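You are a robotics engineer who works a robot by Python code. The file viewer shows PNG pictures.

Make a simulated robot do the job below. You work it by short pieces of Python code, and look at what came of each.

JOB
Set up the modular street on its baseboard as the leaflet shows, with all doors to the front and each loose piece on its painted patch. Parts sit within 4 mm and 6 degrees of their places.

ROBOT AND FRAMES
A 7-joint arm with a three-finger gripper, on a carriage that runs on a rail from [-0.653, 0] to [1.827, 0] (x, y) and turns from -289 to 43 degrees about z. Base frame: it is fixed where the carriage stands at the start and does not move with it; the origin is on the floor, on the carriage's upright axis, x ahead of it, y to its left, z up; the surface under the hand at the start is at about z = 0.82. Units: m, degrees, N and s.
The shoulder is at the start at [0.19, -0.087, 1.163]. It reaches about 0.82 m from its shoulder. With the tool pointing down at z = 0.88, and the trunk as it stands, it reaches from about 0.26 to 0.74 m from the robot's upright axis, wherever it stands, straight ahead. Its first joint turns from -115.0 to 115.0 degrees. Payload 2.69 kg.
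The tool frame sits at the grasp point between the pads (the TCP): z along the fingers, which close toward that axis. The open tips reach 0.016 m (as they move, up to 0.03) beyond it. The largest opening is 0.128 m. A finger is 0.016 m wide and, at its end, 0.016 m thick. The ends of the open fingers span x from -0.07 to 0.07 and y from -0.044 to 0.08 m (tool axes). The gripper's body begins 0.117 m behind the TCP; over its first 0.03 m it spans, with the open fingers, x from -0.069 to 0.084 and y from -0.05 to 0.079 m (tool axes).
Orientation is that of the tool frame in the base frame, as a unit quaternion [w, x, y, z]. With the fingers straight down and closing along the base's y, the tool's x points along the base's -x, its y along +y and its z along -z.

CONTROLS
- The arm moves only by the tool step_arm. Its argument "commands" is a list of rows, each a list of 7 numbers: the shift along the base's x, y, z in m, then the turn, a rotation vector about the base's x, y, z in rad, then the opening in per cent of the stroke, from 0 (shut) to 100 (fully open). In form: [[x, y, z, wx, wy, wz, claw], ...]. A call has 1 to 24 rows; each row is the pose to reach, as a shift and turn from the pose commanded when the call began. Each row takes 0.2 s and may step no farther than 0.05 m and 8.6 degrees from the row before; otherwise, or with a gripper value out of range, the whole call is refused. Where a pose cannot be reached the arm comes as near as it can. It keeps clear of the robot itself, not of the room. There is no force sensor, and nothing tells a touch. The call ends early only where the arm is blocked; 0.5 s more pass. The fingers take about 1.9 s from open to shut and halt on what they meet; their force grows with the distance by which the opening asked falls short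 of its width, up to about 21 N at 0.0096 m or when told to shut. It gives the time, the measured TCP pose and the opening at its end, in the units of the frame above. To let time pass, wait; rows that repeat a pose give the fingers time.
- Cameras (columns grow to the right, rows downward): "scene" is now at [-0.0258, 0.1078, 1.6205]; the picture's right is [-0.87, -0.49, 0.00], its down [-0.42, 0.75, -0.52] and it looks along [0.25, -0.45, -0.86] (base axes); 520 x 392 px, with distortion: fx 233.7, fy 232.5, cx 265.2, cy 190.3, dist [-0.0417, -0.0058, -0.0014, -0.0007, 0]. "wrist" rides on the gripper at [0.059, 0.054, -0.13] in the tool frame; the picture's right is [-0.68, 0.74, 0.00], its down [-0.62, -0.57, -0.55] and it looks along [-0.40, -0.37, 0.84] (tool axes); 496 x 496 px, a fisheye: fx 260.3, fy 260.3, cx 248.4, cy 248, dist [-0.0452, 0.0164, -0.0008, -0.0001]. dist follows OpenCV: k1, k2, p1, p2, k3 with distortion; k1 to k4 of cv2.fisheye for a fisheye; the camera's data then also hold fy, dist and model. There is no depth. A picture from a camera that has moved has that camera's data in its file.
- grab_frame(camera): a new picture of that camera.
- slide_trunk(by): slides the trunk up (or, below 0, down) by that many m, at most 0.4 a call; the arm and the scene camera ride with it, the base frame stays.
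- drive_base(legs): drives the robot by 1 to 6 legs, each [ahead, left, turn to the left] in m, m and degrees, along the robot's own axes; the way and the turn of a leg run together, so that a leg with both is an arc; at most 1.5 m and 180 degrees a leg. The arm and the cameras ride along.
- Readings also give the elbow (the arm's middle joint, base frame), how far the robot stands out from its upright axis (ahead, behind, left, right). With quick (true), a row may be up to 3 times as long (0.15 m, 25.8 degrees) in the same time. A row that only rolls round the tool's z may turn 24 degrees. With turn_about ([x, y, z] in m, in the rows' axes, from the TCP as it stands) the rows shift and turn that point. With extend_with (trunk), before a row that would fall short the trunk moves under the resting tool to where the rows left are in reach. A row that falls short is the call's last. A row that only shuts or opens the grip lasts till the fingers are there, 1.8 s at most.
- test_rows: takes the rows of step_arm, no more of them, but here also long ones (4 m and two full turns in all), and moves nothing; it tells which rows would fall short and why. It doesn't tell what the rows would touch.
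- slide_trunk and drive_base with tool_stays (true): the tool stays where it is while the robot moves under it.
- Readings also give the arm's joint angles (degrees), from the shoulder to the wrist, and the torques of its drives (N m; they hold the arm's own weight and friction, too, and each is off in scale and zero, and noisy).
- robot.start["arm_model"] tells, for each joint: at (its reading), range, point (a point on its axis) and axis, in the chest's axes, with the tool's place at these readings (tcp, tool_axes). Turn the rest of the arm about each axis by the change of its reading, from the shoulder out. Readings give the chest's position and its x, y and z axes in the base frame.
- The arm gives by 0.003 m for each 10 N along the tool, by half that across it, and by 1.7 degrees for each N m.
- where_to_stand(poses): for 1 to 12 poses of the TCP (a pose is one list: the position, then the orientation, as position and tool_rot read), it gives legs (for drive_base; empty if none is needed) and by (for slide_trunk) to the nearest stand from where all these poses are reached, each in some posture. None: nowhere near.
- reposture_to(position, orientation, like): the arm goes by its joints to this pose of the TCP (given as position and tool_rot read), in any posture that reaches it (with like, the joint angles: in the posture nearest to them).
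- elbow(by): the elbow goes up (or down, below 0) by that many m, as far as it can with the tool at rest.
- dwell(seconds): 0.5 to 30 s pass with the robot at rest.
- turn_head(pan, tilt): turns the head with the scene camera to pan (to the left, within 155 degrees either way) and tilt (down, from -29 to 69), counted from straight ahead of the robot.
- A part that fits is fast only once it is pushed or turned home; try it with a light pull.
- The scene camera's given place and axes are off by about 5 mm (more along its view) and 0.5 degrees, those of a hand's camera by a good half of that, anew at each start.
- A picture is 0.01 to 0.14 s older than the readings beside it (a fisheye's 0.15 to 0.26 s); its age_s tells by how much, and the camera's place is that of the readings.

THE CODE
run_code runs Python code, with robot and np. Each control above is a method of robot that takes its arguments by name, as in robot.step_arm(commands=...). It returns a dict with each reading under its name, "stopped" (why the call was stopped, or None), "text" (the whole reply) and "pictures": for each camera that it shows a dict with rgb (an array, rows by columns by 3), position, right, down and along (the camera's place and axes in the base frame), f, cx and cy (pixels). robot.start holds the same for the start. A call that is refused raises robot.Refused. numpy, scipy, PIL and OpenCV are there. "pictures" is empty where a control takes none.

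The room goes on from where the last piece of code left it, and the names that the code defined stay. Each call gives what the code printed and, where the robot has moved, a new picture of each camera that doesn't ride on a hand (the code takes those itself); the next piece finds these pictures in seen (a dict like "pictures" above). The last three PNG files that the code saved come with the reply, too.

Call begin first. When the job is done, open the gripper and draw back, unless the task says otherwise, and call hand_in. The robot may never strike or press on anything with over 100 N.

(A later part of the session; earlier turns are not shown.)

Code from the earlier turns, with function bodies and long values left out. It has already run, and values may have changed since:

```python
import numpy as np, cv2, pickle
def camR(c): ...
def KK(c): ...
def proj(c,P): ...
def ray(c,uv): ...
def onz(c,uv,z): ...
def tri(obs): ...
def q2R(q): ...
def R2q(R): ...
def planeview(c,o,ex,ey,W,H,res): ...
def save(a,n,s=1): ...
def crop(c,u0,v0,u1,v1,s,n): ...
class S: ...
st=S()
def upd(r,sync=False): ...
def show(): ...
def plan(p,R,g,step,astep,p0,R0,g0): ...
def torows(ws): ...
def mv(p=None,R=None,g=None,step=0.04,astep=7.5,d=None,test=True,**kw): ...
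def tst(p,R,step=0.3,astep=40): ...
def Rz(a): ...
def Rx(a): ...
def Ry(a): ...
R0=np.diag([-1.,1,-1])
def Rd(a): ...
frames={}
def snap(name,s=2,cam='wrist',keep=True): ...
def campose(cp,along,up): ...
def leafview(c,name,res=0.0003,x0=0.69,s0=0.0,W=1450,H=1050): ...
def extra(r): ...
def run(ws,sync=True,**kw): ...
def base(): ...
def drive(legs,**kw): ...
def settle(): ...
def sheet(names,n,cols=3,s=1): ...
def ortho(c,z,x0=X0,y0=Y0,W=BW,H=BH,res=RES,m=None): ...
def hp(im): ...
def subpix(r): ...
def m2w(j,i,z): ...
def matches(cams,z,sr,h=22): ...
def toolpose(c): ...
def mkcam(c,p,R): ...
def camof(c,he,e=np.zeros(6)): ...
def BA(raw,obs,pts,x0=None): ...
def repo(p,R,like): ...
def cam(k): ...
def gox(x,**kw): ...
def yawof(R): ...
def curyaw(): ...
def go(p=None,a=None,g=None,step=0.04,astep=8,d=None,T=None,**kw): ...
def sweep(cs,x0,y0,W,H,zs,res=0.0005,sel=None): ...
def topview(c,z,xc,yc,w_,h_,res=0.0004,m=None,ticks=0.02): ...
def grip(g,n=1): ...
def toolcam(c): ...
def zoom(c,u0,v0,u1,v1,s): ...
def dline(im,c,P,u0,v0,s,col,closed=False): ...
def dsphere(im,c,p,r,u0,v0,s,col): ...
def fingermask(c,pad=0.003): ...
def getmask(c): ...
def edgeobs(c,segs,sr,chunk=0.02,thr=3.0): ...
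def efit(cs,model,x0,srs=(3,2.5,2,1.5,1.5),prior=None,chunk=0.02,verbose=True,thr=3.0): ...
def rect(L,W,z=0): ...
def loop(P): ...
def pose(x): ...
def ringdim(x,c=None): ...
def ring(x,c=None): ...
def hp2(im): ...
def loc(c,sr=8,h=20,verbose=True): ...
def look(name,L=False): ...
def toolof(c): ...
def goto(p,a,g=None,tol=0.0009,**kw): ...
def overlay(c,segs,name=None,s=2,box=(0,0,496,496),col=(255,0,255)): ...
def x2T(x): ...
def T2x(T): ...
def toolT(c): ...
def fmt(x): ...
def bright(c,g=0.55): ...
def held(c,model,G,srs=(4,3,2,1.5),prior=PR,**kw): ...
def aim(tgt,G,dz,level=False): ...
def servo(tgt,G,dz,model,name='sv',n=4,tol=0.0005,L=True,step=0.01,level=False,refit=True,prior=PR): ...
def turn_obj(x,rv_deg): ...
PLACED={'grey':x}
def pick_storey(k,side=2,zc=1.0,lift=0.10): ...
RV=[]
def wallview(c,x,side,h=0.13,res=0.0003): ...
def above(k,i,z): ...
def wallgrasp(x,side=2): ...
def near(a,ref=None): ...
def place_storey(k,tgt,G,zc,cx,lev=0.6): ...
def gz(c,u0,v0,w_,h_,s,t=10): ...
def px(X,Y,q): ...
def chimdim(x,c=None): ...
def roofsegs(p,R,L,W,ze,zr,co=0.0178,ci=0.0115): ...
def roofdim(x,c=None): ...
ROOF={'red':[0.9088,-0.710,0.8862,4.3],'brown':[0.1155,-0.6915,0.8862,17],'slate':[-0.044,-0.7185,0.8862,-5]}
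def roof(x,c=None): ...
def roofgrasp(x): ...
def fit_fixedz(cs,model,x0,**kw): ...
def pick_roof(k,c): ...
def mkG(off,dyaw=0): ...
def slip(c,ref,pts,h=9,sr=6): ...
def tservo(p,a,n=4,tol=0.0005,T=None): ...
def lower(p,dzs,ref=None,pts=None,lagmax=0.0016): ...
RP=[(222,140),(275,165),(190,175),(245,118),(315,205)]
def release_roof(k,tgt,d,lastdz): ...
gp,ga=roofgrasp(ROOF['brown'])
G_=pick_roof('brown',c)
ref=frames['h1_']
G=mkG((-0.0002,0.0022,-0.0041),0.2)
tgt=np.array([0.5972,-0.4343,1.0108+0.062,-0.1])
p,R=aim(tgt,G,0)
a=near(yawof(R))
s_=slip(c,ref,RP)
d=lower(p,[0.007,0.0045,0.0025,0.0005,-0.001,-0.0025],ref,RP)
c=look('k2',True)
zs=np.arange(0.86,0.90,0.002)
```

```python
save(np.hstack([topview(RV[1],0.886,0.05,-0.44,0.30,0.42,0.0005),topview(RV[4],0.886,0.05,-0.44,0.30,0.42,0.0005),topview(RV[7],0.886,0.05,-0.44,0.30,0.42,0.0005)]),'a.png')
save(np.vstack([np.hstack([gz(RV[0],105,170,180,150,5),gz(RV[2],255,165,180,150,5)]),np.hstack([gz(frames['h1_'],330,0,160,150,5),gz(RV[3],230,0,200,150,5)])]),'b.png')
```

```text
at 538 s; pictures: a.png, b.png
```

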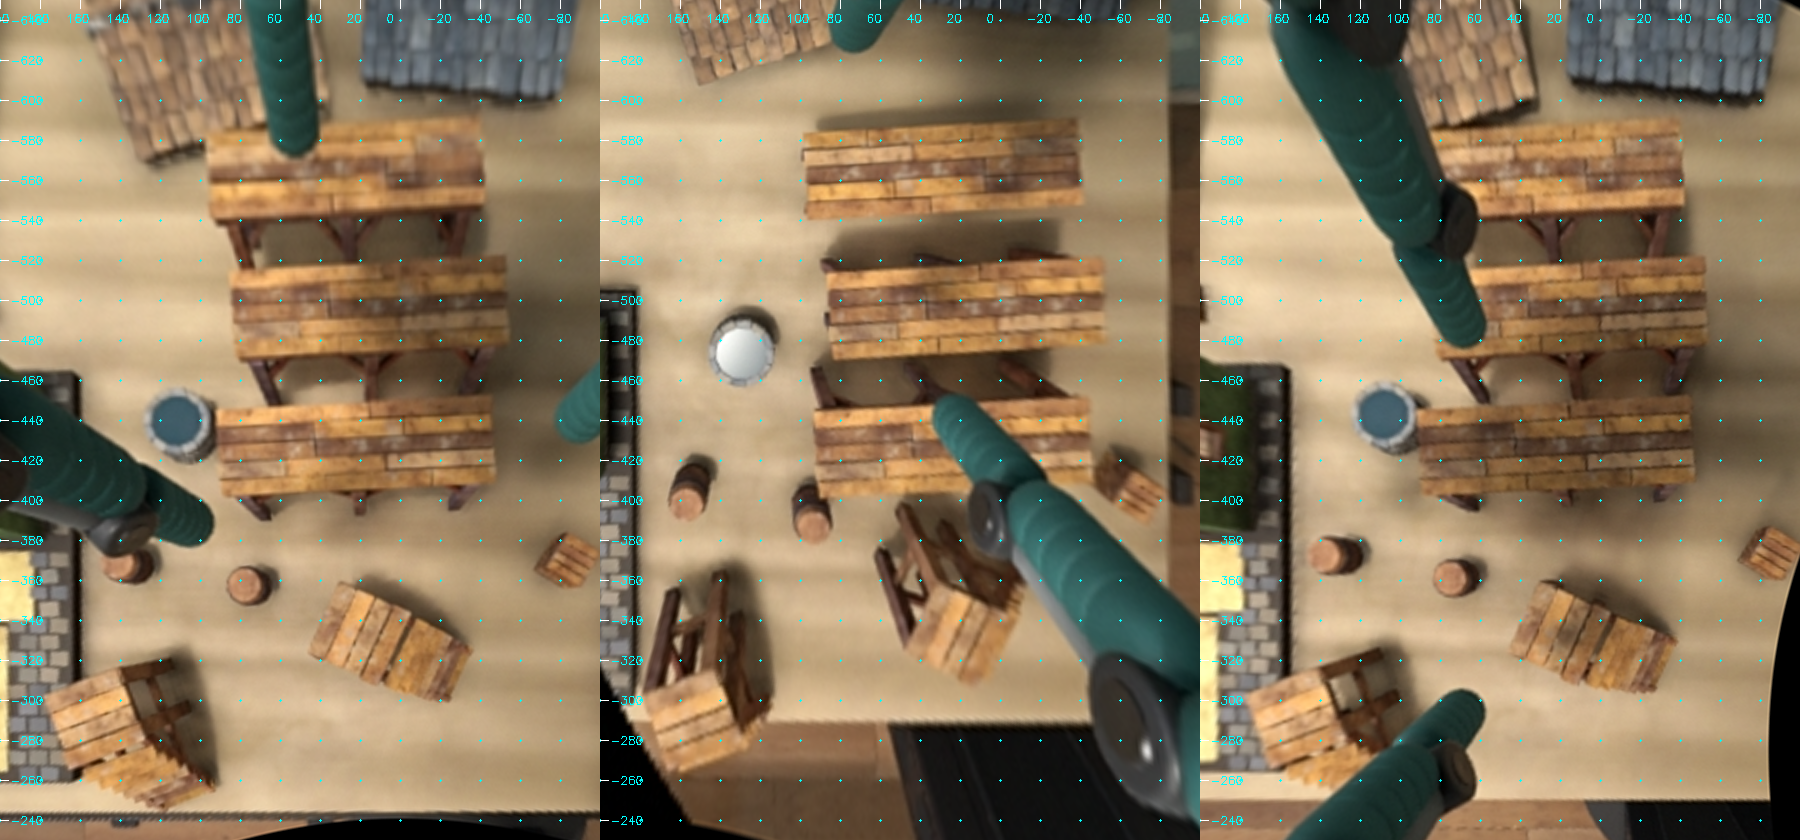

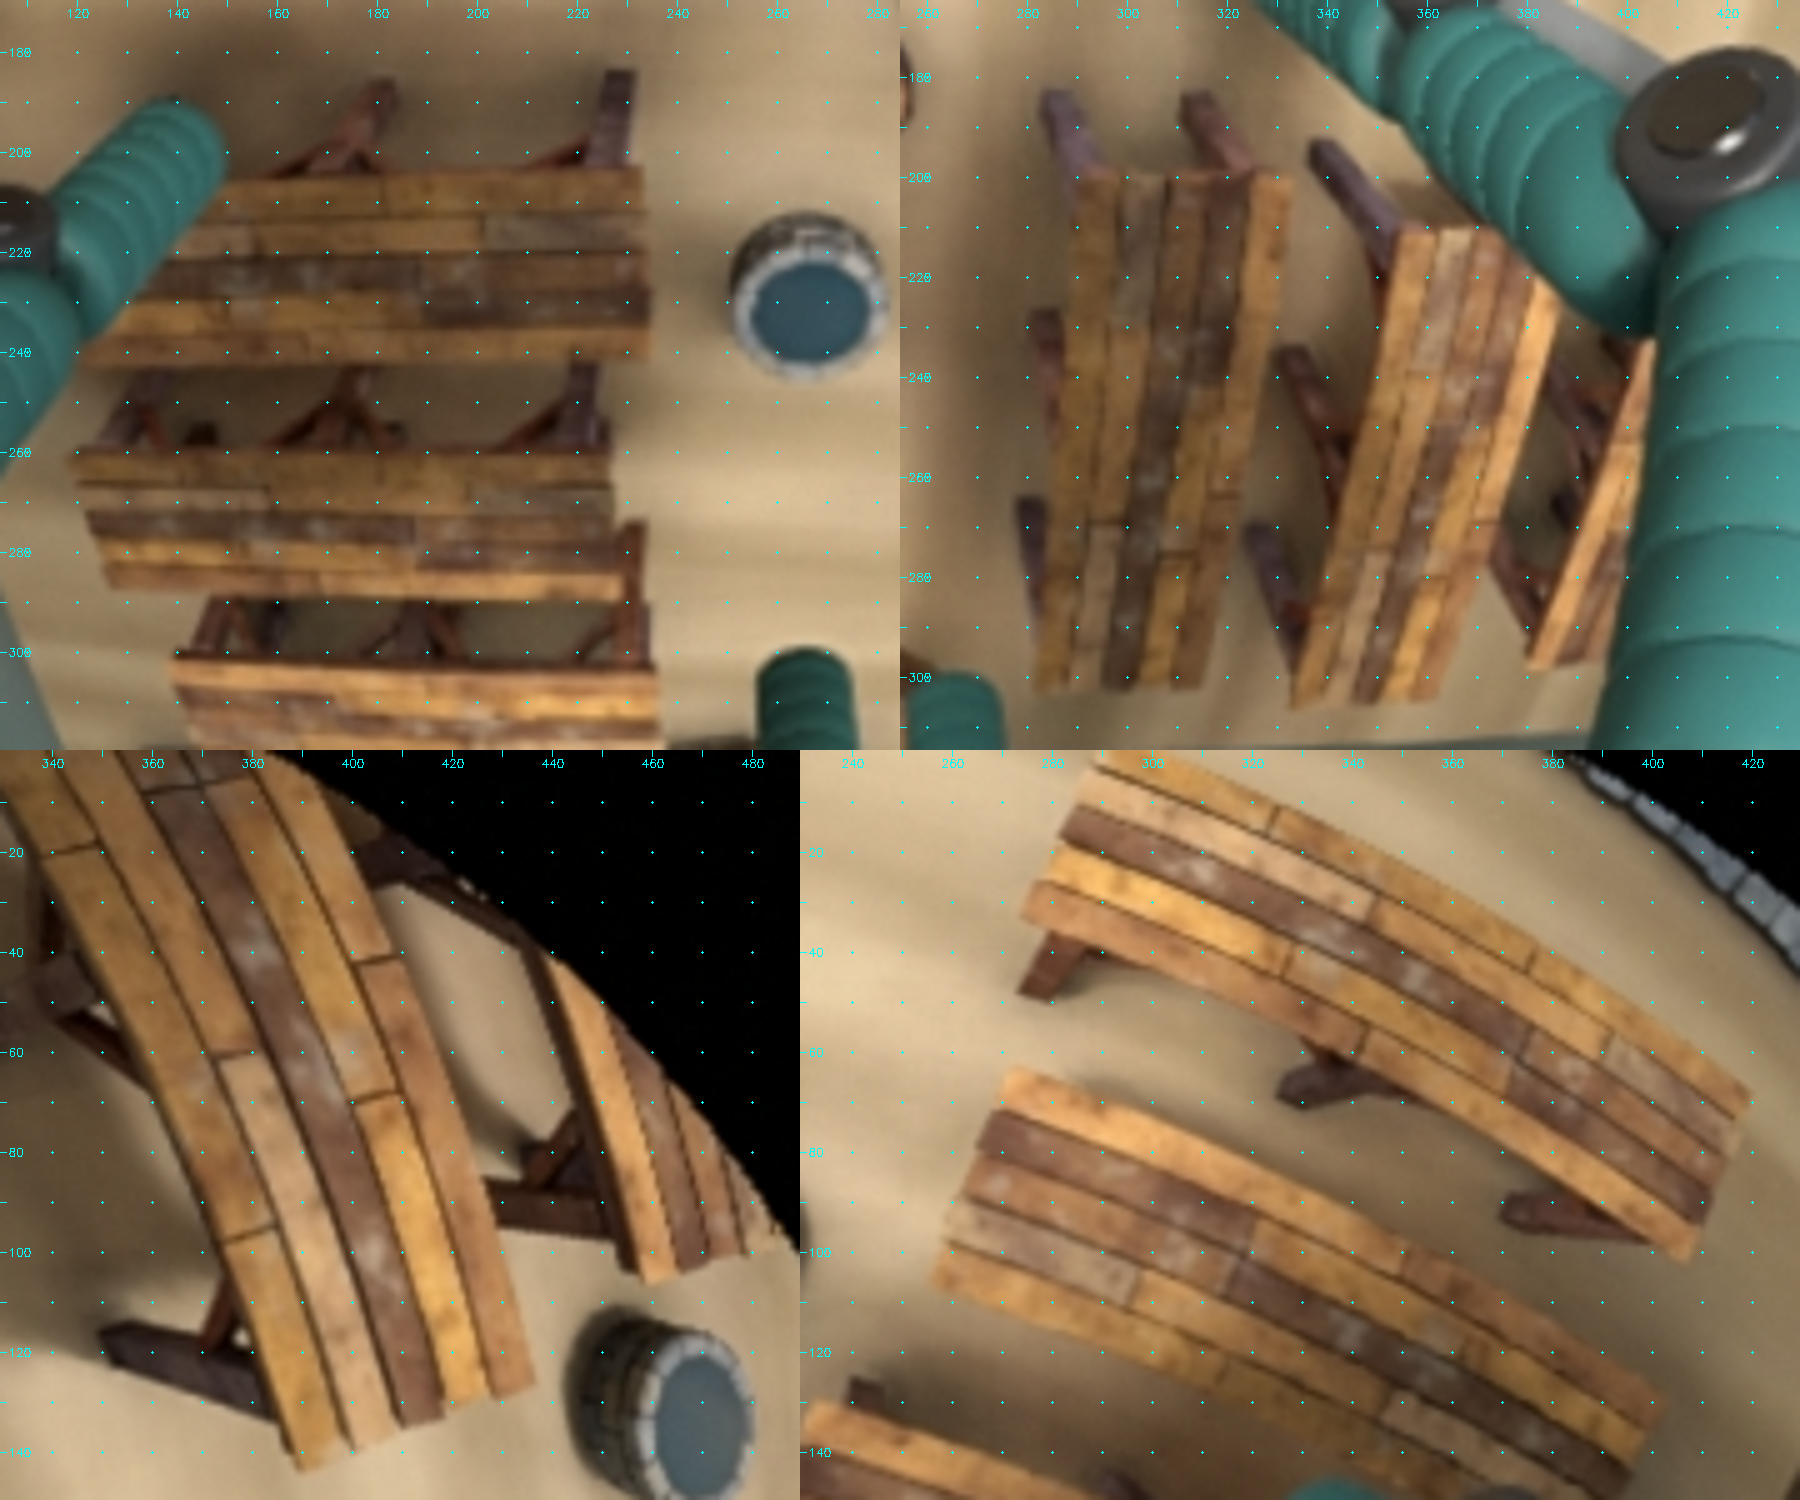

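```python
def deckdim(x,c=None):
    p,R=pose(x[:4]); return loop(rect(x[4],x[5])@R.T+p)
WK=[]
for a,b in [(0.0225,-0.427),(0.0163,-0.4965),(0.0278,-0.5655)]:
    x=efit(RV,deckdim,[a,b,0.886,2.7,0.138,0.043],chunk=0.015,srs=(2.5,2,1.5,1.5)); print(x); WK.append(x[:4])
def sideview(c,x,A,B,ztop=0.008,h=0.08,res=0.0002,mg=0.012):
    p,R=pose(x[:4]); A=R@np.array(A)+p;B=R@np.array(B)+p; L=np.linalg.norm(B-A); e=(B-A)/L
    im=planeview(bright(c,.75),A-mg*e+[0,0,ztop],e,(0,0,-1),int((L+2*mg)/res),int(h/res),res).copy()
    for d in range(0,int((h-ztop)*1000),10):
        i=int((ztop+d/1000)/res); cv2.putText(im,str(d),(2,i+3),0,0.35,(0,255,255))
        for s in np.arange(0,L+0.011,0.01):
            cv2.circle(im,(int((s+mg)/res),i),1,(0,255,255),-1)
            if d==0: cv2.putText(im,'%d'%round(s*1000),(int((s+mg)/res)-8,12),0,0.35,(0,255,255))
    return im
go((0.70,-0.33,1.15),-45,100); gox(-0.33)
go((0.06,-0.33,1.0),-45); c1=look('wk0'); show()
go((0.02,-0.34,0.95),-45); c2=look('wk1'); show()
go((0.09,-0.55,1.0),-100); go((0.10,-0.57,0.95),-170); c3=look('wk2'); show()
save(np.vstack([sideview(c2,WK[0],(0.069,0.0205,0),(-0.069,0.0205,0)),sideview(c2,WK[2],(0.069,0.0205,0),(-0.069,0.0205,0)),sideview(c3,WK[2],(-0.069,-0.0205,0),(0.069,-0.0205,0))]),'a.png')
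sheet(['wk0','wk1','wk2'],'b.png',3,1.3)
```

```text
n [16, 24, 24, 18, 16, 12, 8, 24] med 0.28 inl 0.80
[ 0.023  -0.4272  0.886   3.1392  0.1374  0.0434]
   n [23, 24, 12, 18, 23, 24, 23, 19] med 0.33 inl 0.77
[ 0.0161 -0.4964  0.8863  3.3019  0.1373  0.0436]
   n [24, 21, 0, 21, 24, 24, 24, 16] med 0.40 inl 0.68
[ 0.0283 -0.566   0.8858  3.5543  0.1372  0.0436]
base [-0.3371, 0.0025, -91.4] None
t 546.3 p [ 0.0578 -0.3293  1.0014] cmd-meas mm [ 2.2 -0.7 -1.4] rot [-0.2 -0.2  0. ] gap 0.1278 q [-35.1, -32.1, 24.0, 109.1, -14.5, 55.0, 6.0] stop None
t 547.6 p [ 0.0195 -0.3407  0.9492] cmd-meas mm [0.5 0.7 0.8] rot [-0.2 -0.2 -0.1] gap 0.1278 q [-30.5, -34.1, 27.2, 119.9, -9.7, 38.4, 8.1] stop None
t 552.2 p [ 0.1002 -0.57    0.9504] cmd-meas mm [-0.2  0.  -0.4] rot [-0.2 -0.1  0. ] gap 0.1278 q [-44.1, 2.4, 71.1, 26.5, -30.5, 99.4, 89.6] stop None
at 552 s; pictures: scene, a.png, b.png
```

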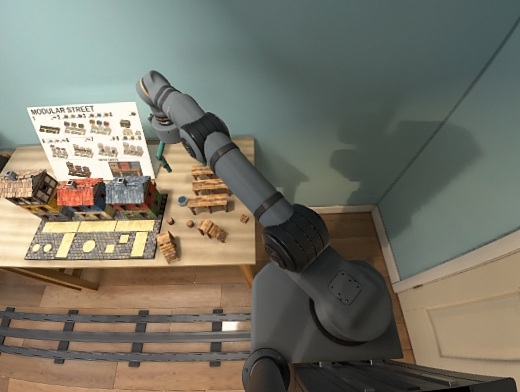

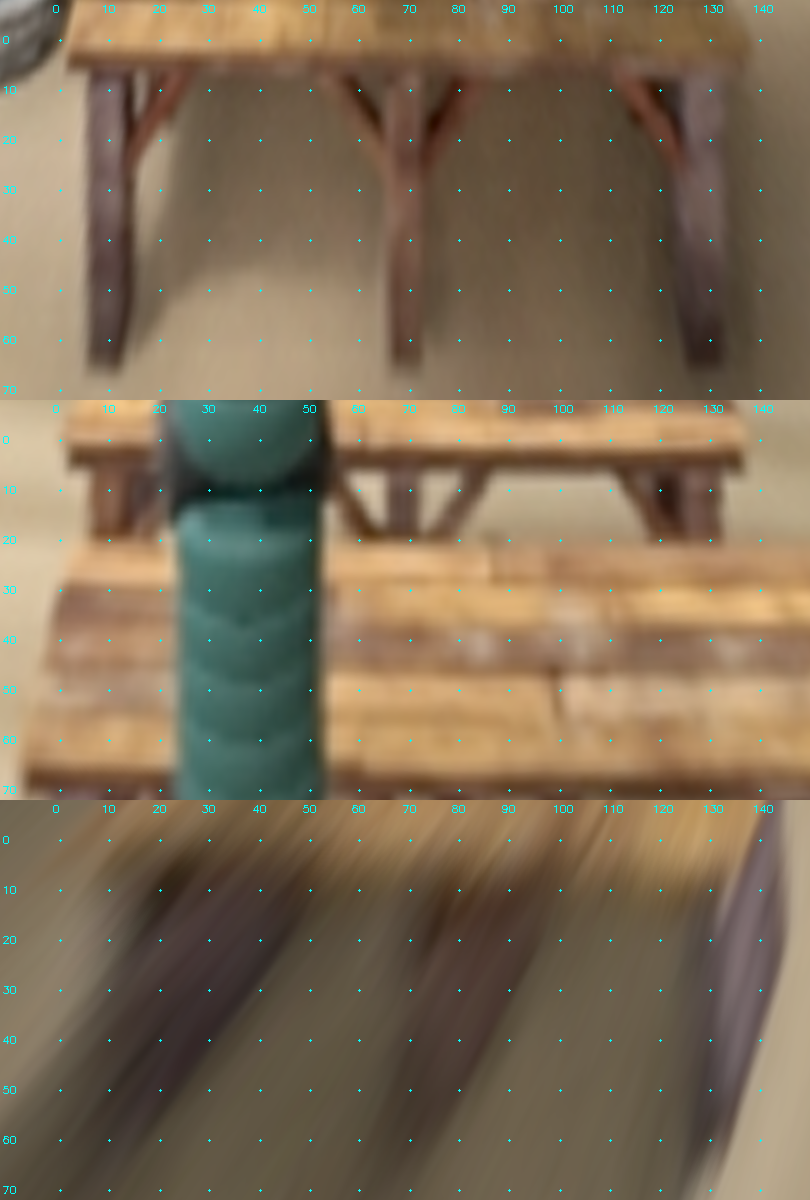

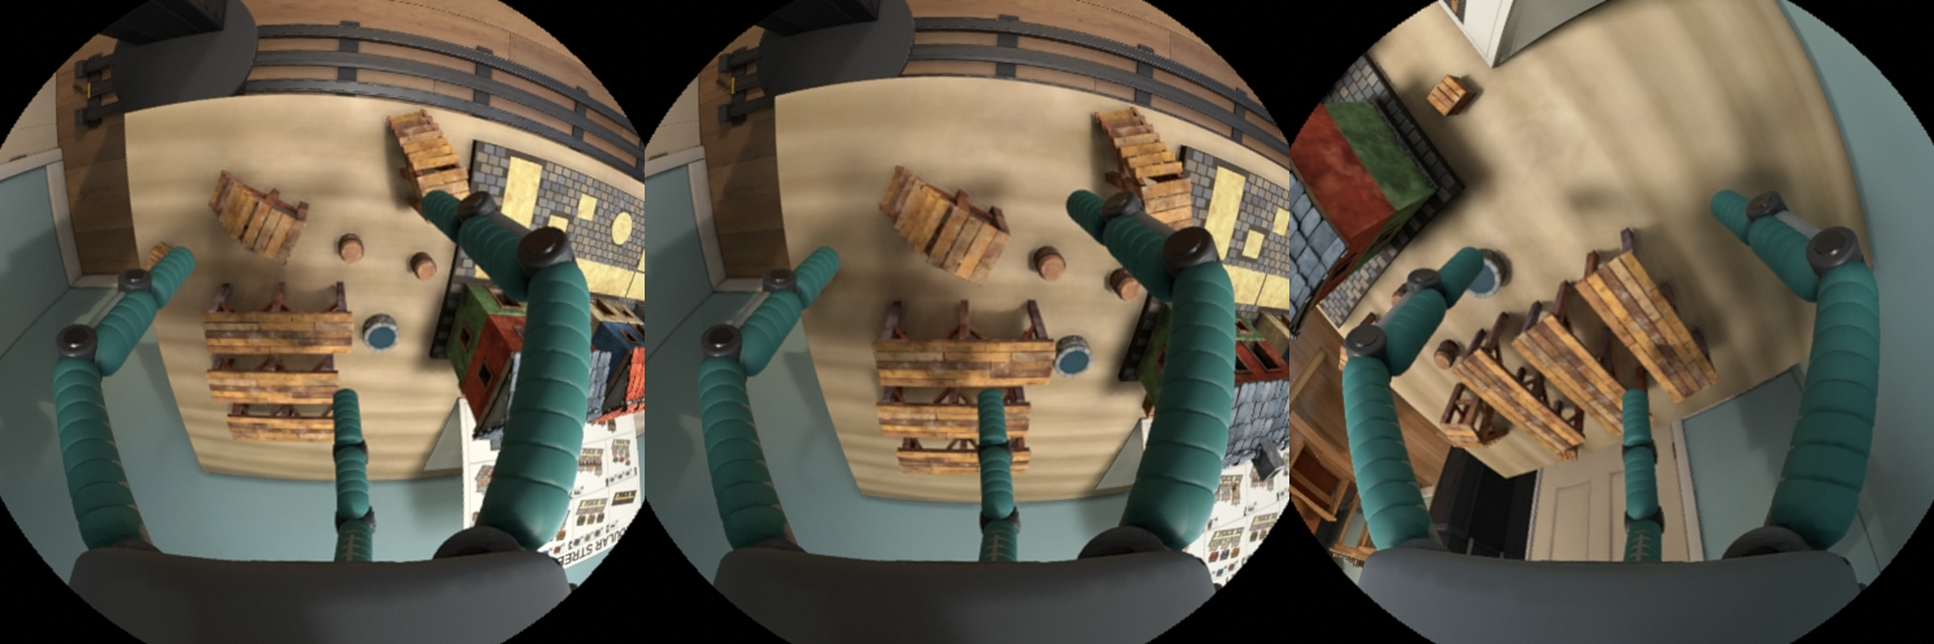

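```python
def deck(x,c=None):
    p,R=pose(x); return loop(rect(0.1372,0.0433)@R.T+p)
def walkfull(x,c=None):
    p,R=pose(x); S=loop(rect(0.136,0.042))
    for a in (-0.0595,0,0.0595):
        for s in (-0.0035,0.0035): S.append((np.array([a+s,0.020,-0.025]),np.array([a+s,0.020,-0.064])))
    return [(R@a+p,R@b+p) for a,b in S]
def deckgrasp(x):
    p,R=pose(x[:4]); return p+R@[0,-0.0097,0.012],x[3]
def pick_walk(i):
    x0=np.r_[WK[i][:2],0.886,WK[i][3]]; gp,ga=deckgrasp(x0)
    go(np.r_[gp[:2],max(st.p[2],1.0)],ga,61); c=goto(gp+[0,0,0.035],ga)
    x=fit_fixedz([c],deck,x0,chunk=0.015); print(fmt(x),fmt(x0)); assert np.abs(x[:2]-x0[:2]).max()<0.003
    gp,ga=deckgrasp(x); c=goto(gp,ga,step=0.01); show()
    x=fit_fixedz([c],deck,x,chunk=0.015); print('before',fmt(x))
    grip(50); gap=grip(43,2); print('gap',gap); gap=grip(36,2); print('gap',gap); assert 0.056<gap<0.066
    c=look('h0'); x1=fit_fixedz([c],deck,x,chunk=0.015); G=np.linalg.inv(toolT(c))@x2T(x1); print('gripped',fmt(x1),G[:3,3])
    go(d=(0,0,0.010),step=0.005); c=look('h1'); x,G2=held(c,deck,G,prior=[.002,.002,.0005,2,.5,.5]); print('lifted',fmt(x),G2[:3,3],st.r['finger_gap'])
    overlay(c,walkfull(T2x(toolT(c)@G)),'a.png',3,(60,50,440,400),(0,255,255))
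    return G
go((0.05,-0.56,1.05)); go((0.02,-0.50,1.05),3,61); gox(-0.27,tool_stays=True)
G=pick_walk(0)
```

```text
base [-0.2769, 0.0008, -91.1] None
   n [18] med 0.28 inl 0.78
[23.0 -426.2 886.0 | yaw 3.13] [23.0 -427.2 886.0 | yaw 3.14]
t 567.7 p [ 0.0219 -0.4358  0.8981] cmd-meas mm [ 1.7 -0.  -0.1] rot [0.  0.  0.5] gap 0.0785 q [-21.8, -26.0, 37.1, 118.1, -7.2, 28.5, -53.7] stop None
   n [14] med 0.37 inl 0.64
before [23.3 -427.1 886.0 | yaw 2.72]
gap 0.0628
gap 0.0628
   n [10] med 0.17 inl 0.80
gripped [23.0 -426.2 886.0 | yaw 2.97] [-0.0014  0.0097  0.0129]
   n [12] med 0.15 inl 0.75
lifted [21.7 -425.5 896.7 | yaw 3.07 tilt -0.35 0.20] [0.0003 0.0099 0.0123] 0.0628
at 572 s; pictures: scene, a.png
```

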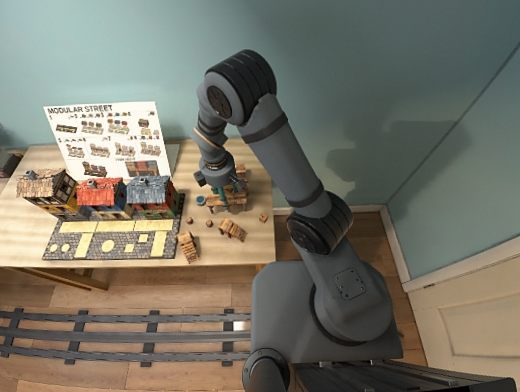

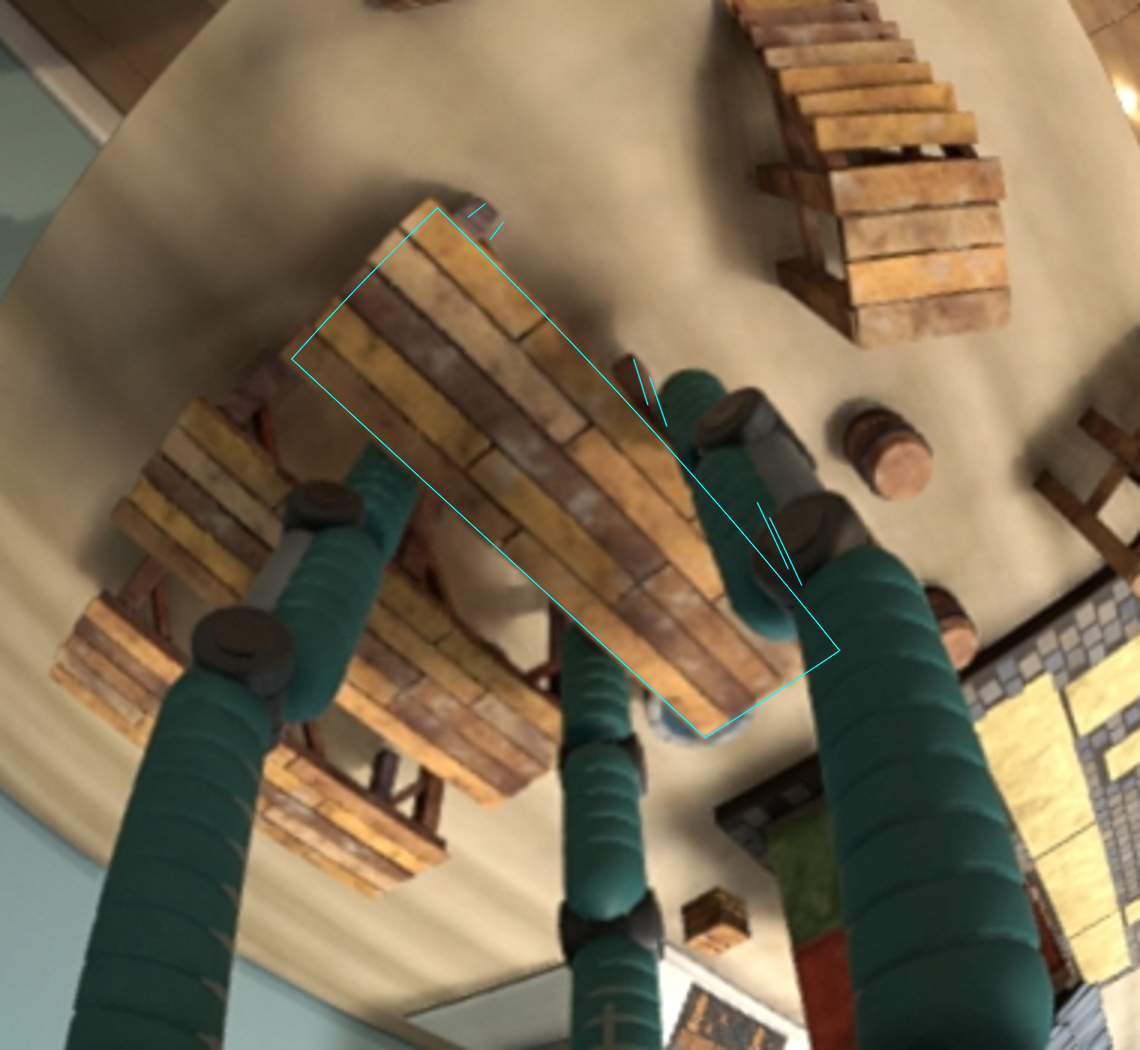

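```python
ref=frames['h1_']; WP=[(200,150),(215,190),(240,200),(272,250),(185,165)]
WT=[0.5740,0.4322,0.2905]; WY=-0.3611
def carry_walk(xt,G,cx):
    go(d=(0,0,0.09),step=0.025); go((st.p[0],-0.31,1.0),0,step=0.025)
    tgt=np.array([xt,-0.305,0.897,0]); p,R=aim(tgt,G,0); a=near(yawof(R))
    go((base()[0]+0.42,-0.31,1.0),a,step=0.025); gox(cx)
    go(np.r_[p[:2],1.0],a,step=0.025); go(p+[0,0,0.012],a,step=0.02); show()
    c=tservo(p+[0,0,0.008],a,n=2); s_=slip(c,ref,WP); print(s_.tolist()); assert np.median(abs(s_))<0.8
    d=lower(p,[0.004,0.002,0.0005,-0.001,-0.0025],ref,WP,lagmax=0.0012)
    return p,d
G=mkG((-0.0002,0.0099,-0.0123),0.1)
p,d=carry_walk(WT[0],G,0.13)
overlay(frames['sv_'],walkfull(T2x(toolT(frames['sv_'])@G)),'a.png',2,col=(0,255,255))
```

```text
base [0.136, 0.0011, -91.2] None
t 581.2 p [ 0.5737 -0.3162  0.9204] cmd-meas mm [0.5 1.3 0.9] rot [ 0.2  0.1 -0.3] gap 0.0628 q [-40.1, -29.5, 38.0, 107.3, -10.4, 40.1, -31.9] stop None
  err [ 0.7  0.8 -3.1] [ 0.07  0.06 -0.27]
  err [-0.6 -1.   0.1] [-0.39  0.06  0.23]
[[0.0, -0.0], [-0.3, 0.4], [-0.2, 0.1], [-0.2, 0.4], [0.1, -0.1]]
  dz 4.0 at [ 0.6 -1.   4.6] lag 0.6 gap 0.0628 [[-0.1, 0.0], [-0.2, 0.2], [-0.3, 0.2], [-0.1, 0.4], [0.1, -0.1]]
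  dz 2.0 at [0.6 0.2 2.4] lag 0.4 gap 0.0628 [[-0.0, -0.0], [-0.2, 0.4], [-0.2, 0.2], [0.3, 0.5], [0.1, -0.1]]
  dz 0.5 at [0.6 0.2 1.4] lag 0.9 gap 0.0628 [[-0.1, 0.1], [-0.3, 0.3], [-0.2, 0.2], [-0.2, 0.5], [0.1, -0.1]]
  dz -1.0 at [ 0.6 -0.   1.4] lag 2.4 gap 0.0628 [[-0.0, 0.0], [-0.2, 0.2], [-0.2, 0.1], [-0.2, 0.4], [0.2, -0.1]]
at 587 s; pictures: scene, a.png
```

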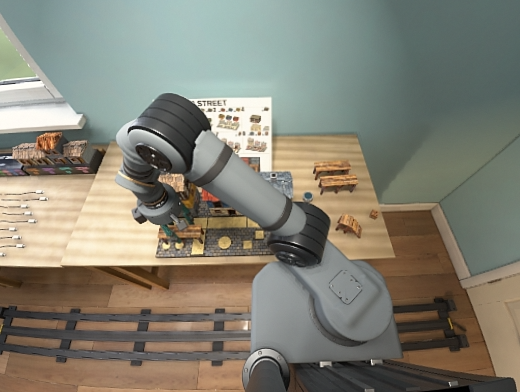

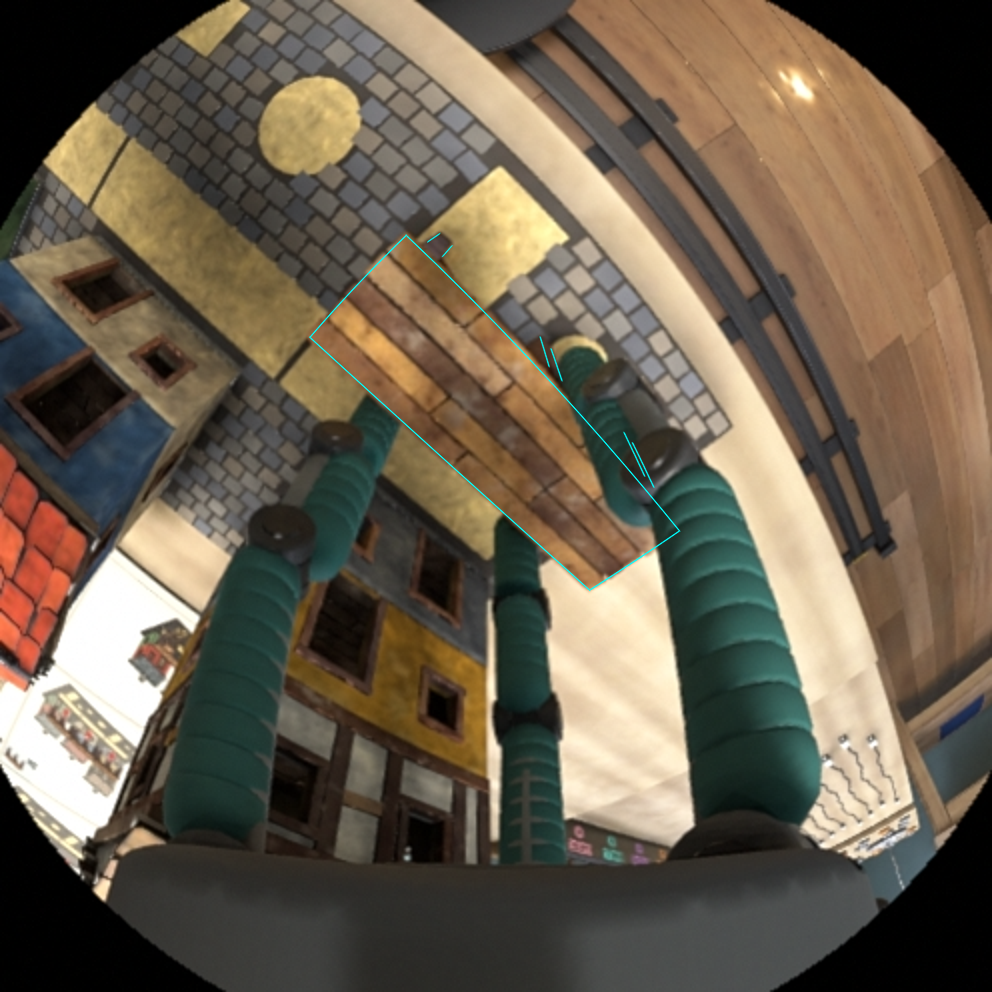

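```python
def release_walk(d,lastdz,xt):
    mv(d=(0,0,max(0,d-lastdz-0.0005))); grip(50); grip(61,2); mv(d=(0,0,0.04),step=0.01); c1=look('v1',True)
    x=fit_fixedz([c1],deck,[xt,-0.305,0.8982,0],chunk=0.015); print('set',fmt(x)); return x
xw=release_walk(d,-0.001,WT[0])
TH=45; TT=Rx(-TH); PIN=np.array([0,-0.00665,0.018]); LEGY=0.0168; ZC=0.8635
def legpose(x):
    R=Rz(x[3])@TT@R0; P=np.r_[x[:2],0]+Rz(x[3])@[0,LEGY,ZC]
    return P-R@PIN,R
pp,Rp=legpose(xw); print(pp)
go(d=(0,0.03,0.02),g=13); gox(0.10,tool_stays=True)
tst(pp+[0,0.045,0.03],Rp,step=0.03,astep=8); tst(pp+[0,-0.056,0],Rp,step=0.03,astep=8)
```

```text
loc n 44 med 0.05 d mm [ 0.1 -0.2  0.5] deg [ 0.02  0.06 -0.02]
   n [18] med 0.34 inl 0.89
set [573.7 -304.2 898.2 | yaw -0.01]
[ 0.5737 -0.27    0.8715]
base [0.0973, 0.002, -91.1] None
every row is in reach
every row is in reach
at 594 s; pictures: scene
```

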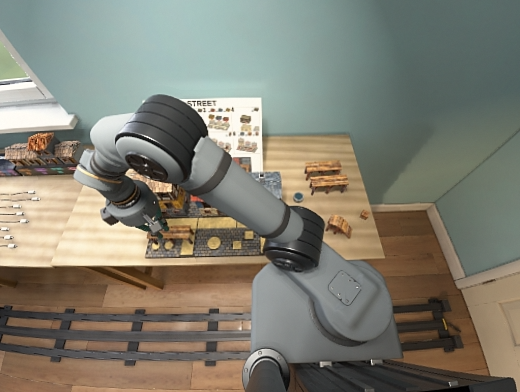

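```python
def rods(c):
    tp,tR=toolof(c); r=c['gap']/2+0.008
    return [(tp+tR@[r*np.cos(a),r*np.sin(a),0.031],tp+tR@[r*np.cos(a),r*np.sin(a),-0.01]) for a in np.radians([90,210,330])]
go((pp[0],-0.225,0.97),0,14); go((pp[0],-0.225,0.96),0,T=TT); show()
go(pp+[0,0.035,0.012],xw[3],T=TT,step=0.015); show()
c=tservo(pp+[0,0.022,0.003],xw[3],T=TT,n=3)
x=fit_fixedz([c,frames['v1_']],deck,xw,chunk=0.015); print(fmt(x))
overlay(bright(c,.8),walkfull(x)+rods(c),'a.png',4,(100,100,400,380),(0,255,255))
```

```text
t 596.5 p [ 0.571  -0.2272  0.9595] cmd-meas mm [2.7 2.2 0.5] rot [ 0.  -0.  -0.1] gap 0.0185 q [-64.0, -44.3, 43.0, 112.0, -72.3, 66.3, 42.9] stop None
t 598.1 p [ 0.5734 -0.2342  0.8827] cmd-meas mm [ 0.3 -0.8  0.8] rot [ 0.2 -0.2 -0.1] gap 0.0185 q [-61.1, -46.7, 56.6, 108.0, -76.5, 60.0, 54.8] stop None
  err [  1.2 -12.6 -10. ] [ 0.07 -0.05 -0.07]
  err [0.5 1.6 1.9] [ 0.03 -0.1  -0.06]
  err [-0.6 -0.6 -0.2] [ 0.05 -0.12 -0.06]
   n [5, 18] med 0.44 inl 0.78
[573.7 -304.2 898.2 | yaw -0.01]
at 601 s; pictures: scene, a.png
```

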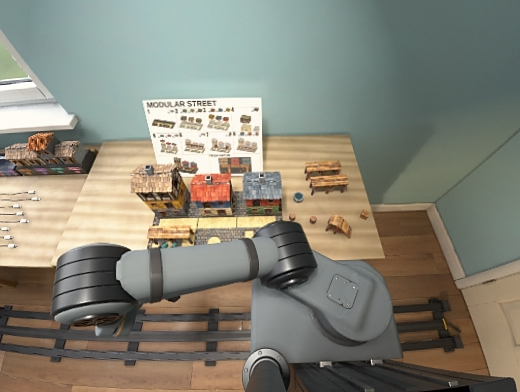

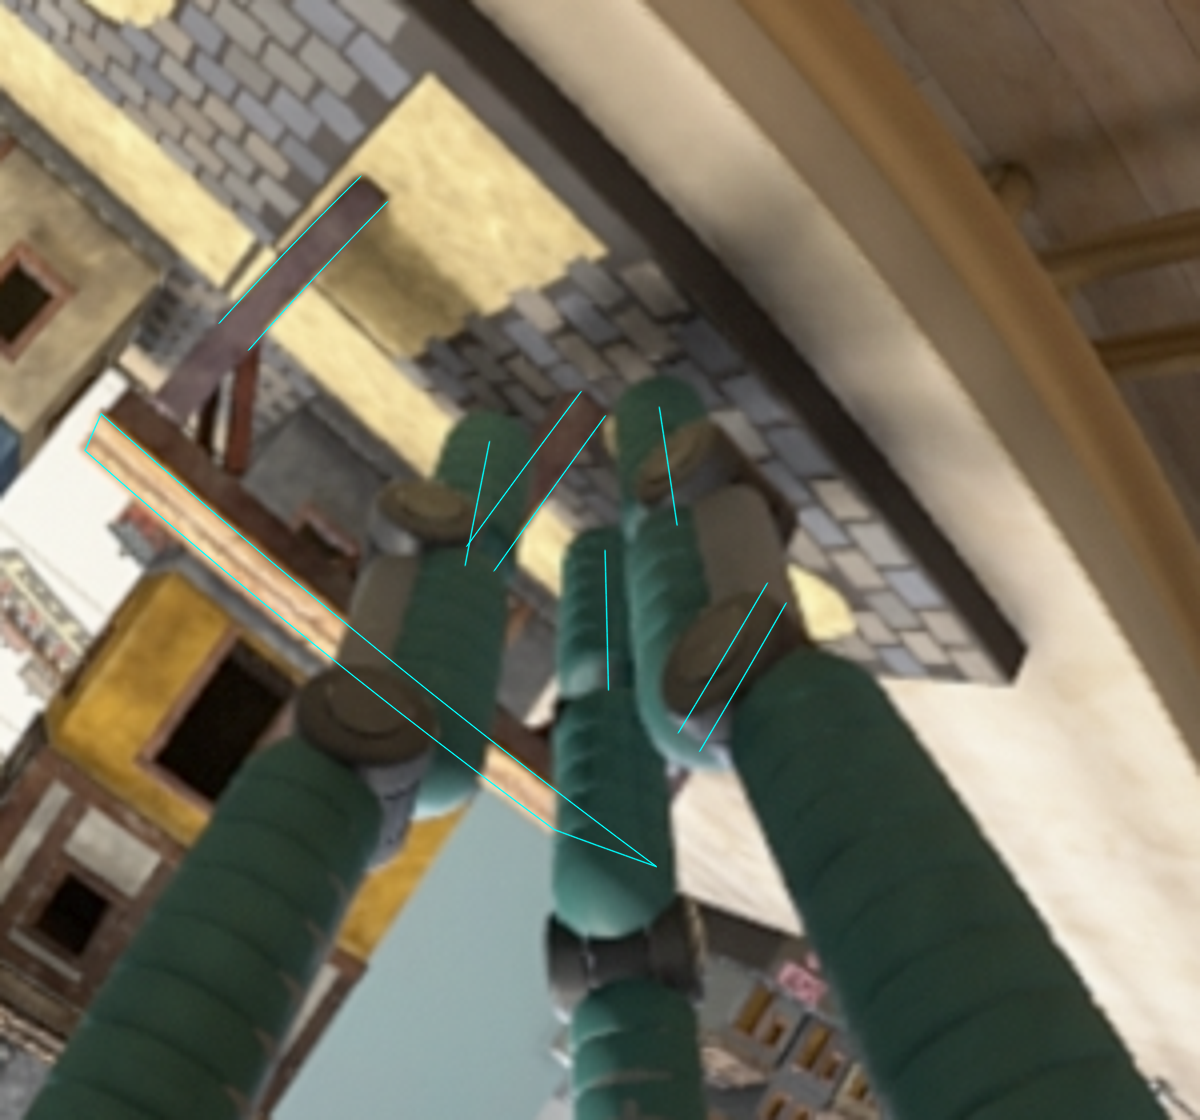

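```python
def walklegs(x,c=None):
    p,R=pose(x); S=[(np.array([-0.068,0.0215,0]),np.array([0.068,0.0215,0])),(np.array([-0.068,-0.0215,0]),np.array([0.068,-0.0215,0]))]
    for a in (-0.0595,0,0.0595):
        for s in (-0.0035,0.0035): S.append((np.array([a+s,0.0202,-0.028]),np.array([a+s,0.0202,-0.065])))
        S.append((np.array([a-0.0035,0.0202,-0.065]),np.array([a+0.0035,0.0202,-0.065])))
    return [(R@a+p,R@b+p) for a,b in S]
def wfit(c,x0): return fit_fixedz([c],walklegs,x0,chunk=0.012,verbose=False,prior=[.003,.003,2])
print(fmt(wfit(c,xw)))
def creep(p,dys,x0):
    c=frames['sv_']; tp,_=toolof(c)
    for dy in dys:
        q=p+[0,dy,0]; e=q-tp; e[[0,2]]*=0.7; mv(d=e,step=0.004)
        c=loc(look('sv'),verbose=False); frames['sv_']=c; tp,_=toolof(c); print('  at',((tp-p)*1e3).round(1),fmt(wfit(c,x0)),efit.last)
    return c
c=creep(pp+[0,0,0.0005],[0.012,0.006,0.0],xw)
print(grip(0,2)); c=loc(look('sv')); frames['sv_']=c; x=wfit(c,xw); print(fmt(x),toolof(c)[0]-pp); ref=c
overlay(bright(c,.8),walklegs(x)+rods(c),'a.png',4,(100,100,400,380),(0,255,255))
```

```text
[573.0 -304.9 898.2 | yaw -0.82]
  at [ 0.6 11.4  1.4] [573.5 -304.2 898.2 | yaw 0.28] (14, 0.5265390067873083, 0.6428571428571429)
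  at [-0.2  6.8 -0.2] [573.8 -302.5 898.2 | yaw 1.52] (14, 0.40312549496141453, 0.7142857142857143)
  at [-0.3  0.1 -0.1] [573.2 -304.1 898.2 | yaw 0.50] (14, 0.5120837529011604, 0.6428571428571429)
0.0097
   loc n 38 med 0.07 d mm [ 0.6 -0.3  1.1] deg [-0.04 -0.05 -0.08]
[572.7 -306.6 898.2 | yaw -0.32] [-0.0003  0.0001  0.0004]
at 606 s; pictures: scene, a.png
```

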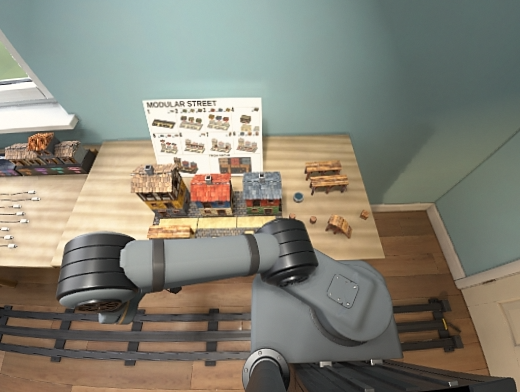

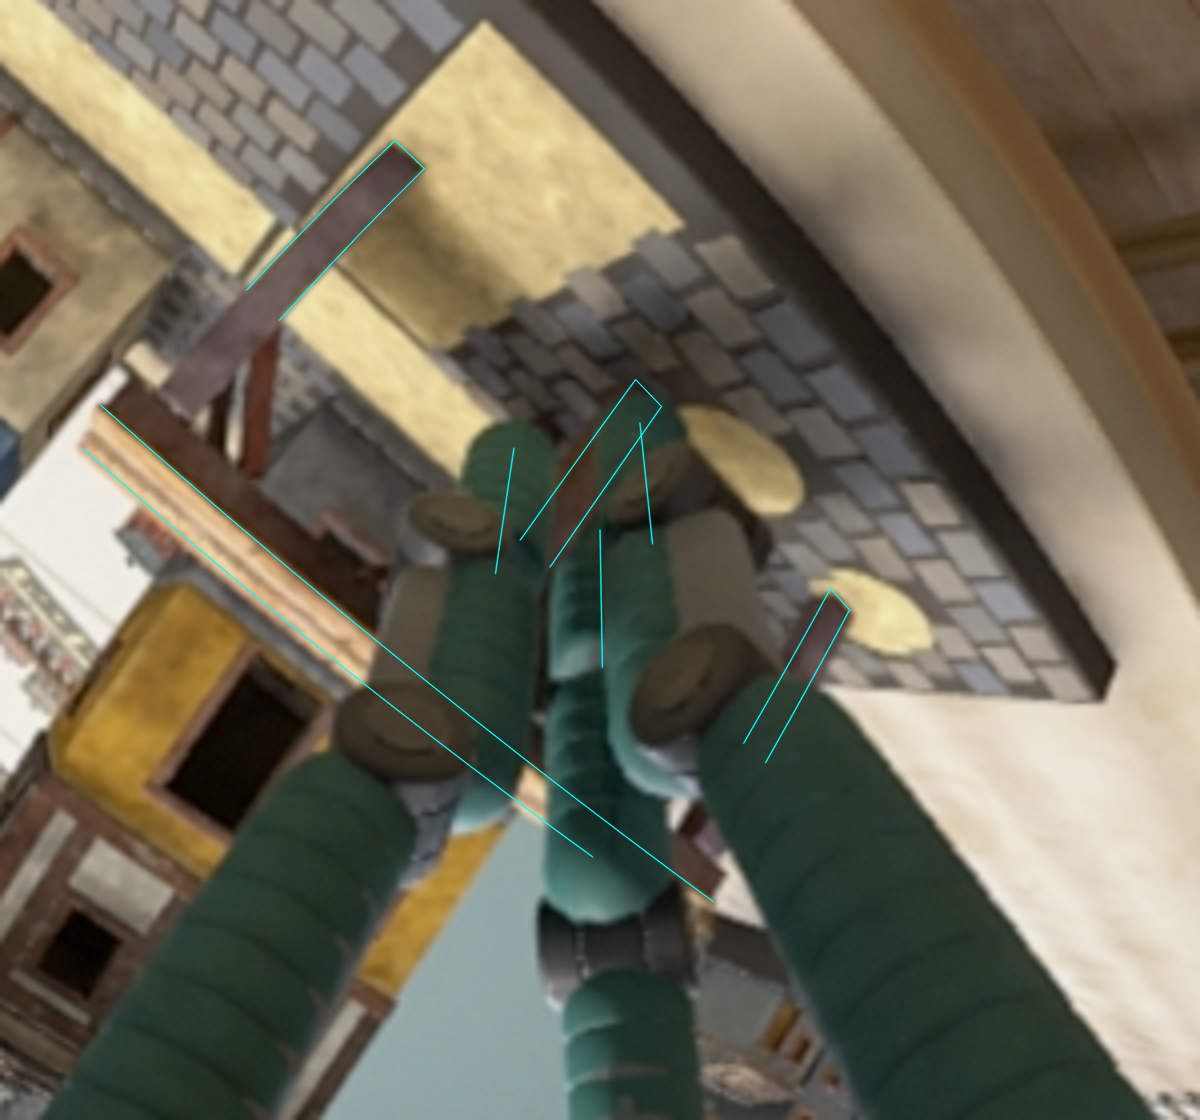

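```python
LP=[(200,140),(132,200),(150,225),(160,210)]
p0=toolof(c)[0].copy(); 
def slide(p0,dys,x0,ref,dx=0.0):
    c=frames['sv_']; tp,_=toolof(c)
    for dy in dys:
        q=p0+[dx,dy,0.0005]; e=q-tp; e[[0,2]]*=0.7; mv(d=e,step=0.003)
        c=loc(look('sv'),verbose=False); frames['sv_']=c; tp,_=toolof(c); xe=x0+np.r_[(tp-p0)[:2],0,0]; s_=slip(c,ref,LP,h=7)
        print('  moved',((tp-p0)*1e3).round(1),fmt(wfit(c,xe)),st.r['finger_gap'],s_.tolist())
        if np.median(abs(s_))>1.5: print('slip!'); break
    return c
x0=np.array([0.5734,-0.3048,0.8982,0])
c=slide(p0,[-0.005,-0.015,-0.030],x0,ref,0.0005)
overlay(bright(c,.8),walklegs(x0+np.r_[(toolof(c)[0]-p0)[:2],0,0]),'a.png',4,(100,100,400,380),(0,255,255))
```

```text
moved [ 1.1 -5.7  0.5] [573.7 -313.1 898.2 | yaw -0.17] 0.0097 [[0.2, -0.2], [0.1, -0.4], [0.0, -0.0], [0.1, -0.6]]
  moved [  1.  -15.6   1.1] [573.5 -320.8 898.2 | yaw -0.77] 0.0097 [[0.8, -0.4], [-0.7, 0.5], [-0.0, 0.0], [-0.0, 0.9]]
  moved [ -0.1 -29.9   0.8] [572.7 -337.5 898.2 | yaw 0.03] 0.0097 [[0.4, -0.3], [-0.9, 0.4], [0.0, 0.0], [-0.1, 2.3]]
at 611 s; pictures: scene, a.png
```

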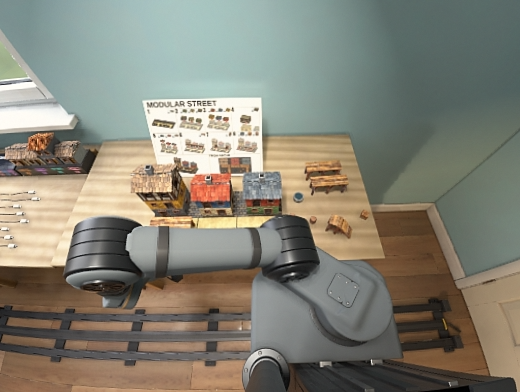

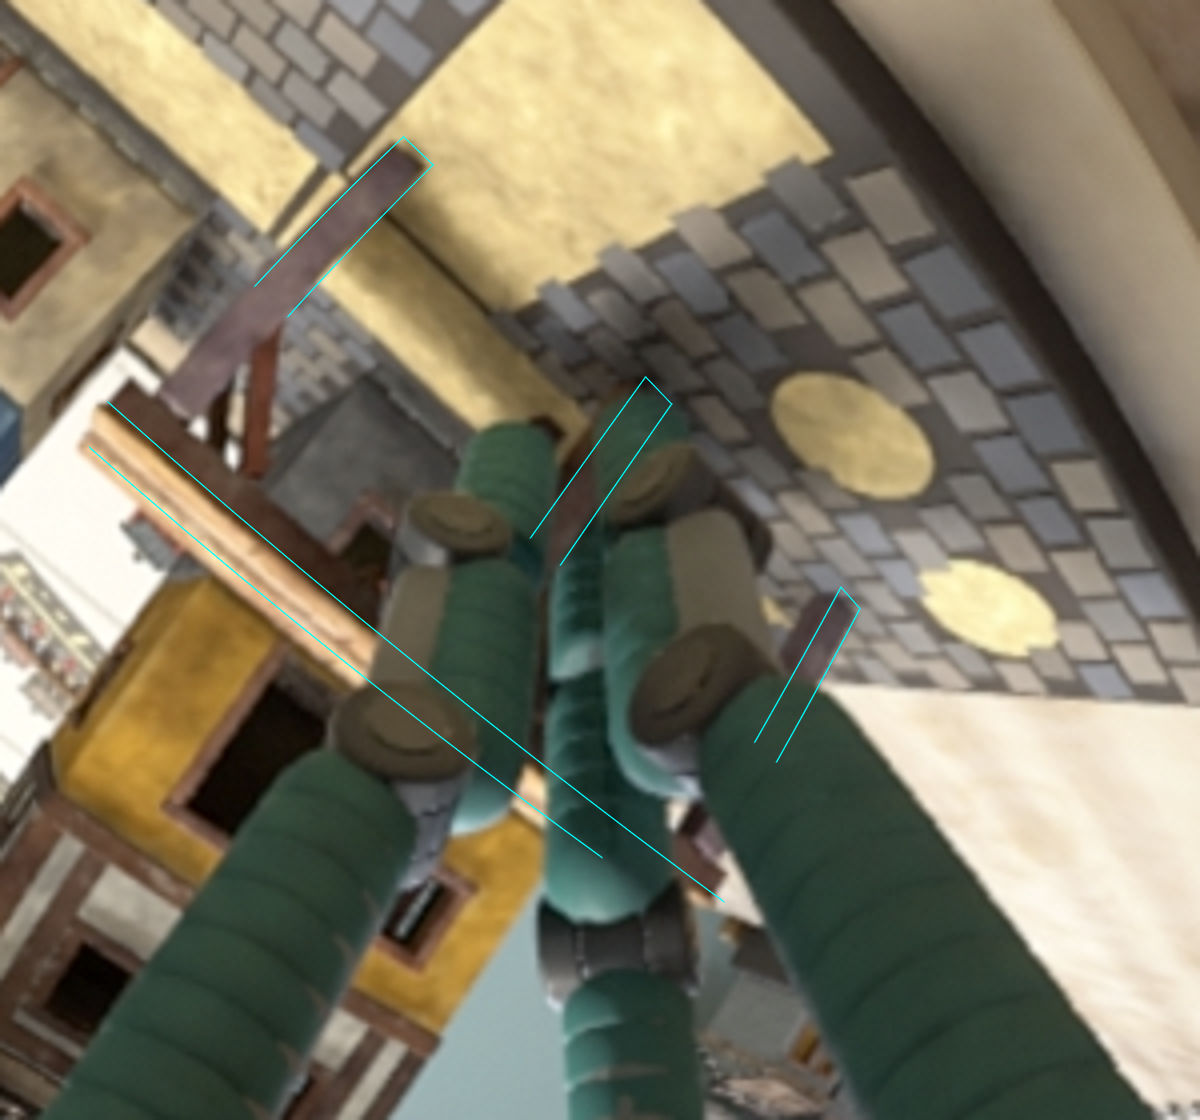

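```python
def lone(c):
    tp,tR=toolof(c); return tp+tR@[0,c['gap']/2+0.008,0.023]
print('from fingertip',lone(ref)[1]-0.008-0.0202, 'lone low',lone(ref)[2]-0.008)
x0=np.array([0.5731,-0.3066,0.8982,0])
c=slide(p0,[-0.045,WY-x0[1]],x0,ref,WT[0]-x0[0])
def unpinch(xt):
    grip(14,2); mv(d=(0,0.015,0.001),step=0.005); mv(d=(0,0.03,0.015),step=0.015)
    go((xt,-0.25,0.98),0,T=TT); go((xt,-0.27,1.0),-45,60); c1=look('v1',True)
    go((xt+0.03,-0.28,1.0),-100); c2=look('v2',True)
    x=efit([c1,c2],deck,[xt,WY,0.898,0],chunk=0.015,prior=[.01,.01,.002,5]); print('final',fmt(x))
    save(np.hstack([overlay(c1,deck(np.array([xt,WY,0.898,0])),None,3,(90,100,400,380),(0,255,255)),overlay(c2,deck(np.array([xt,WY,0.898,0])),None,3,(90,80,400,360),(0,255,255))]),'a.png')
    return x
PLACED['w0']=unpinch(WT[0])
```

```text
from fingertip -0.30526250832410823 lone low 0.8385906634859501
  moved [  0.4 -44.5   0.5] [573.4 -351.7 898.2 | yaw 0.01] 0.0097 [[0.1, -0.4], [-0.8, 0.3], [0.1, -0.1], [-0.2, 2.1]]
  moved [  1.2 -54.3   0.2] [573.4 -360.6 898.2 | yaw -1.00] 0.0097 [[2.5, -2.3], [-0.8, 0.3], [0.1, -0.0], [-0.2, 1.9]]
   loc n 86 med 0.06 d mm [0.2 0.2 0.3] deg [ 0.05  0.03 -0.05]
   loc n 49 med 0.06 d mm [-0.2 -0.1 -0.4] deg [-0.02 -0.03  0.03]
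   n [20, 9] med 0.23 inl 0.86
final [574.5 -358.5 899.9 | yaw 0.39]
at 624 s; pictures: scene, a.png
```

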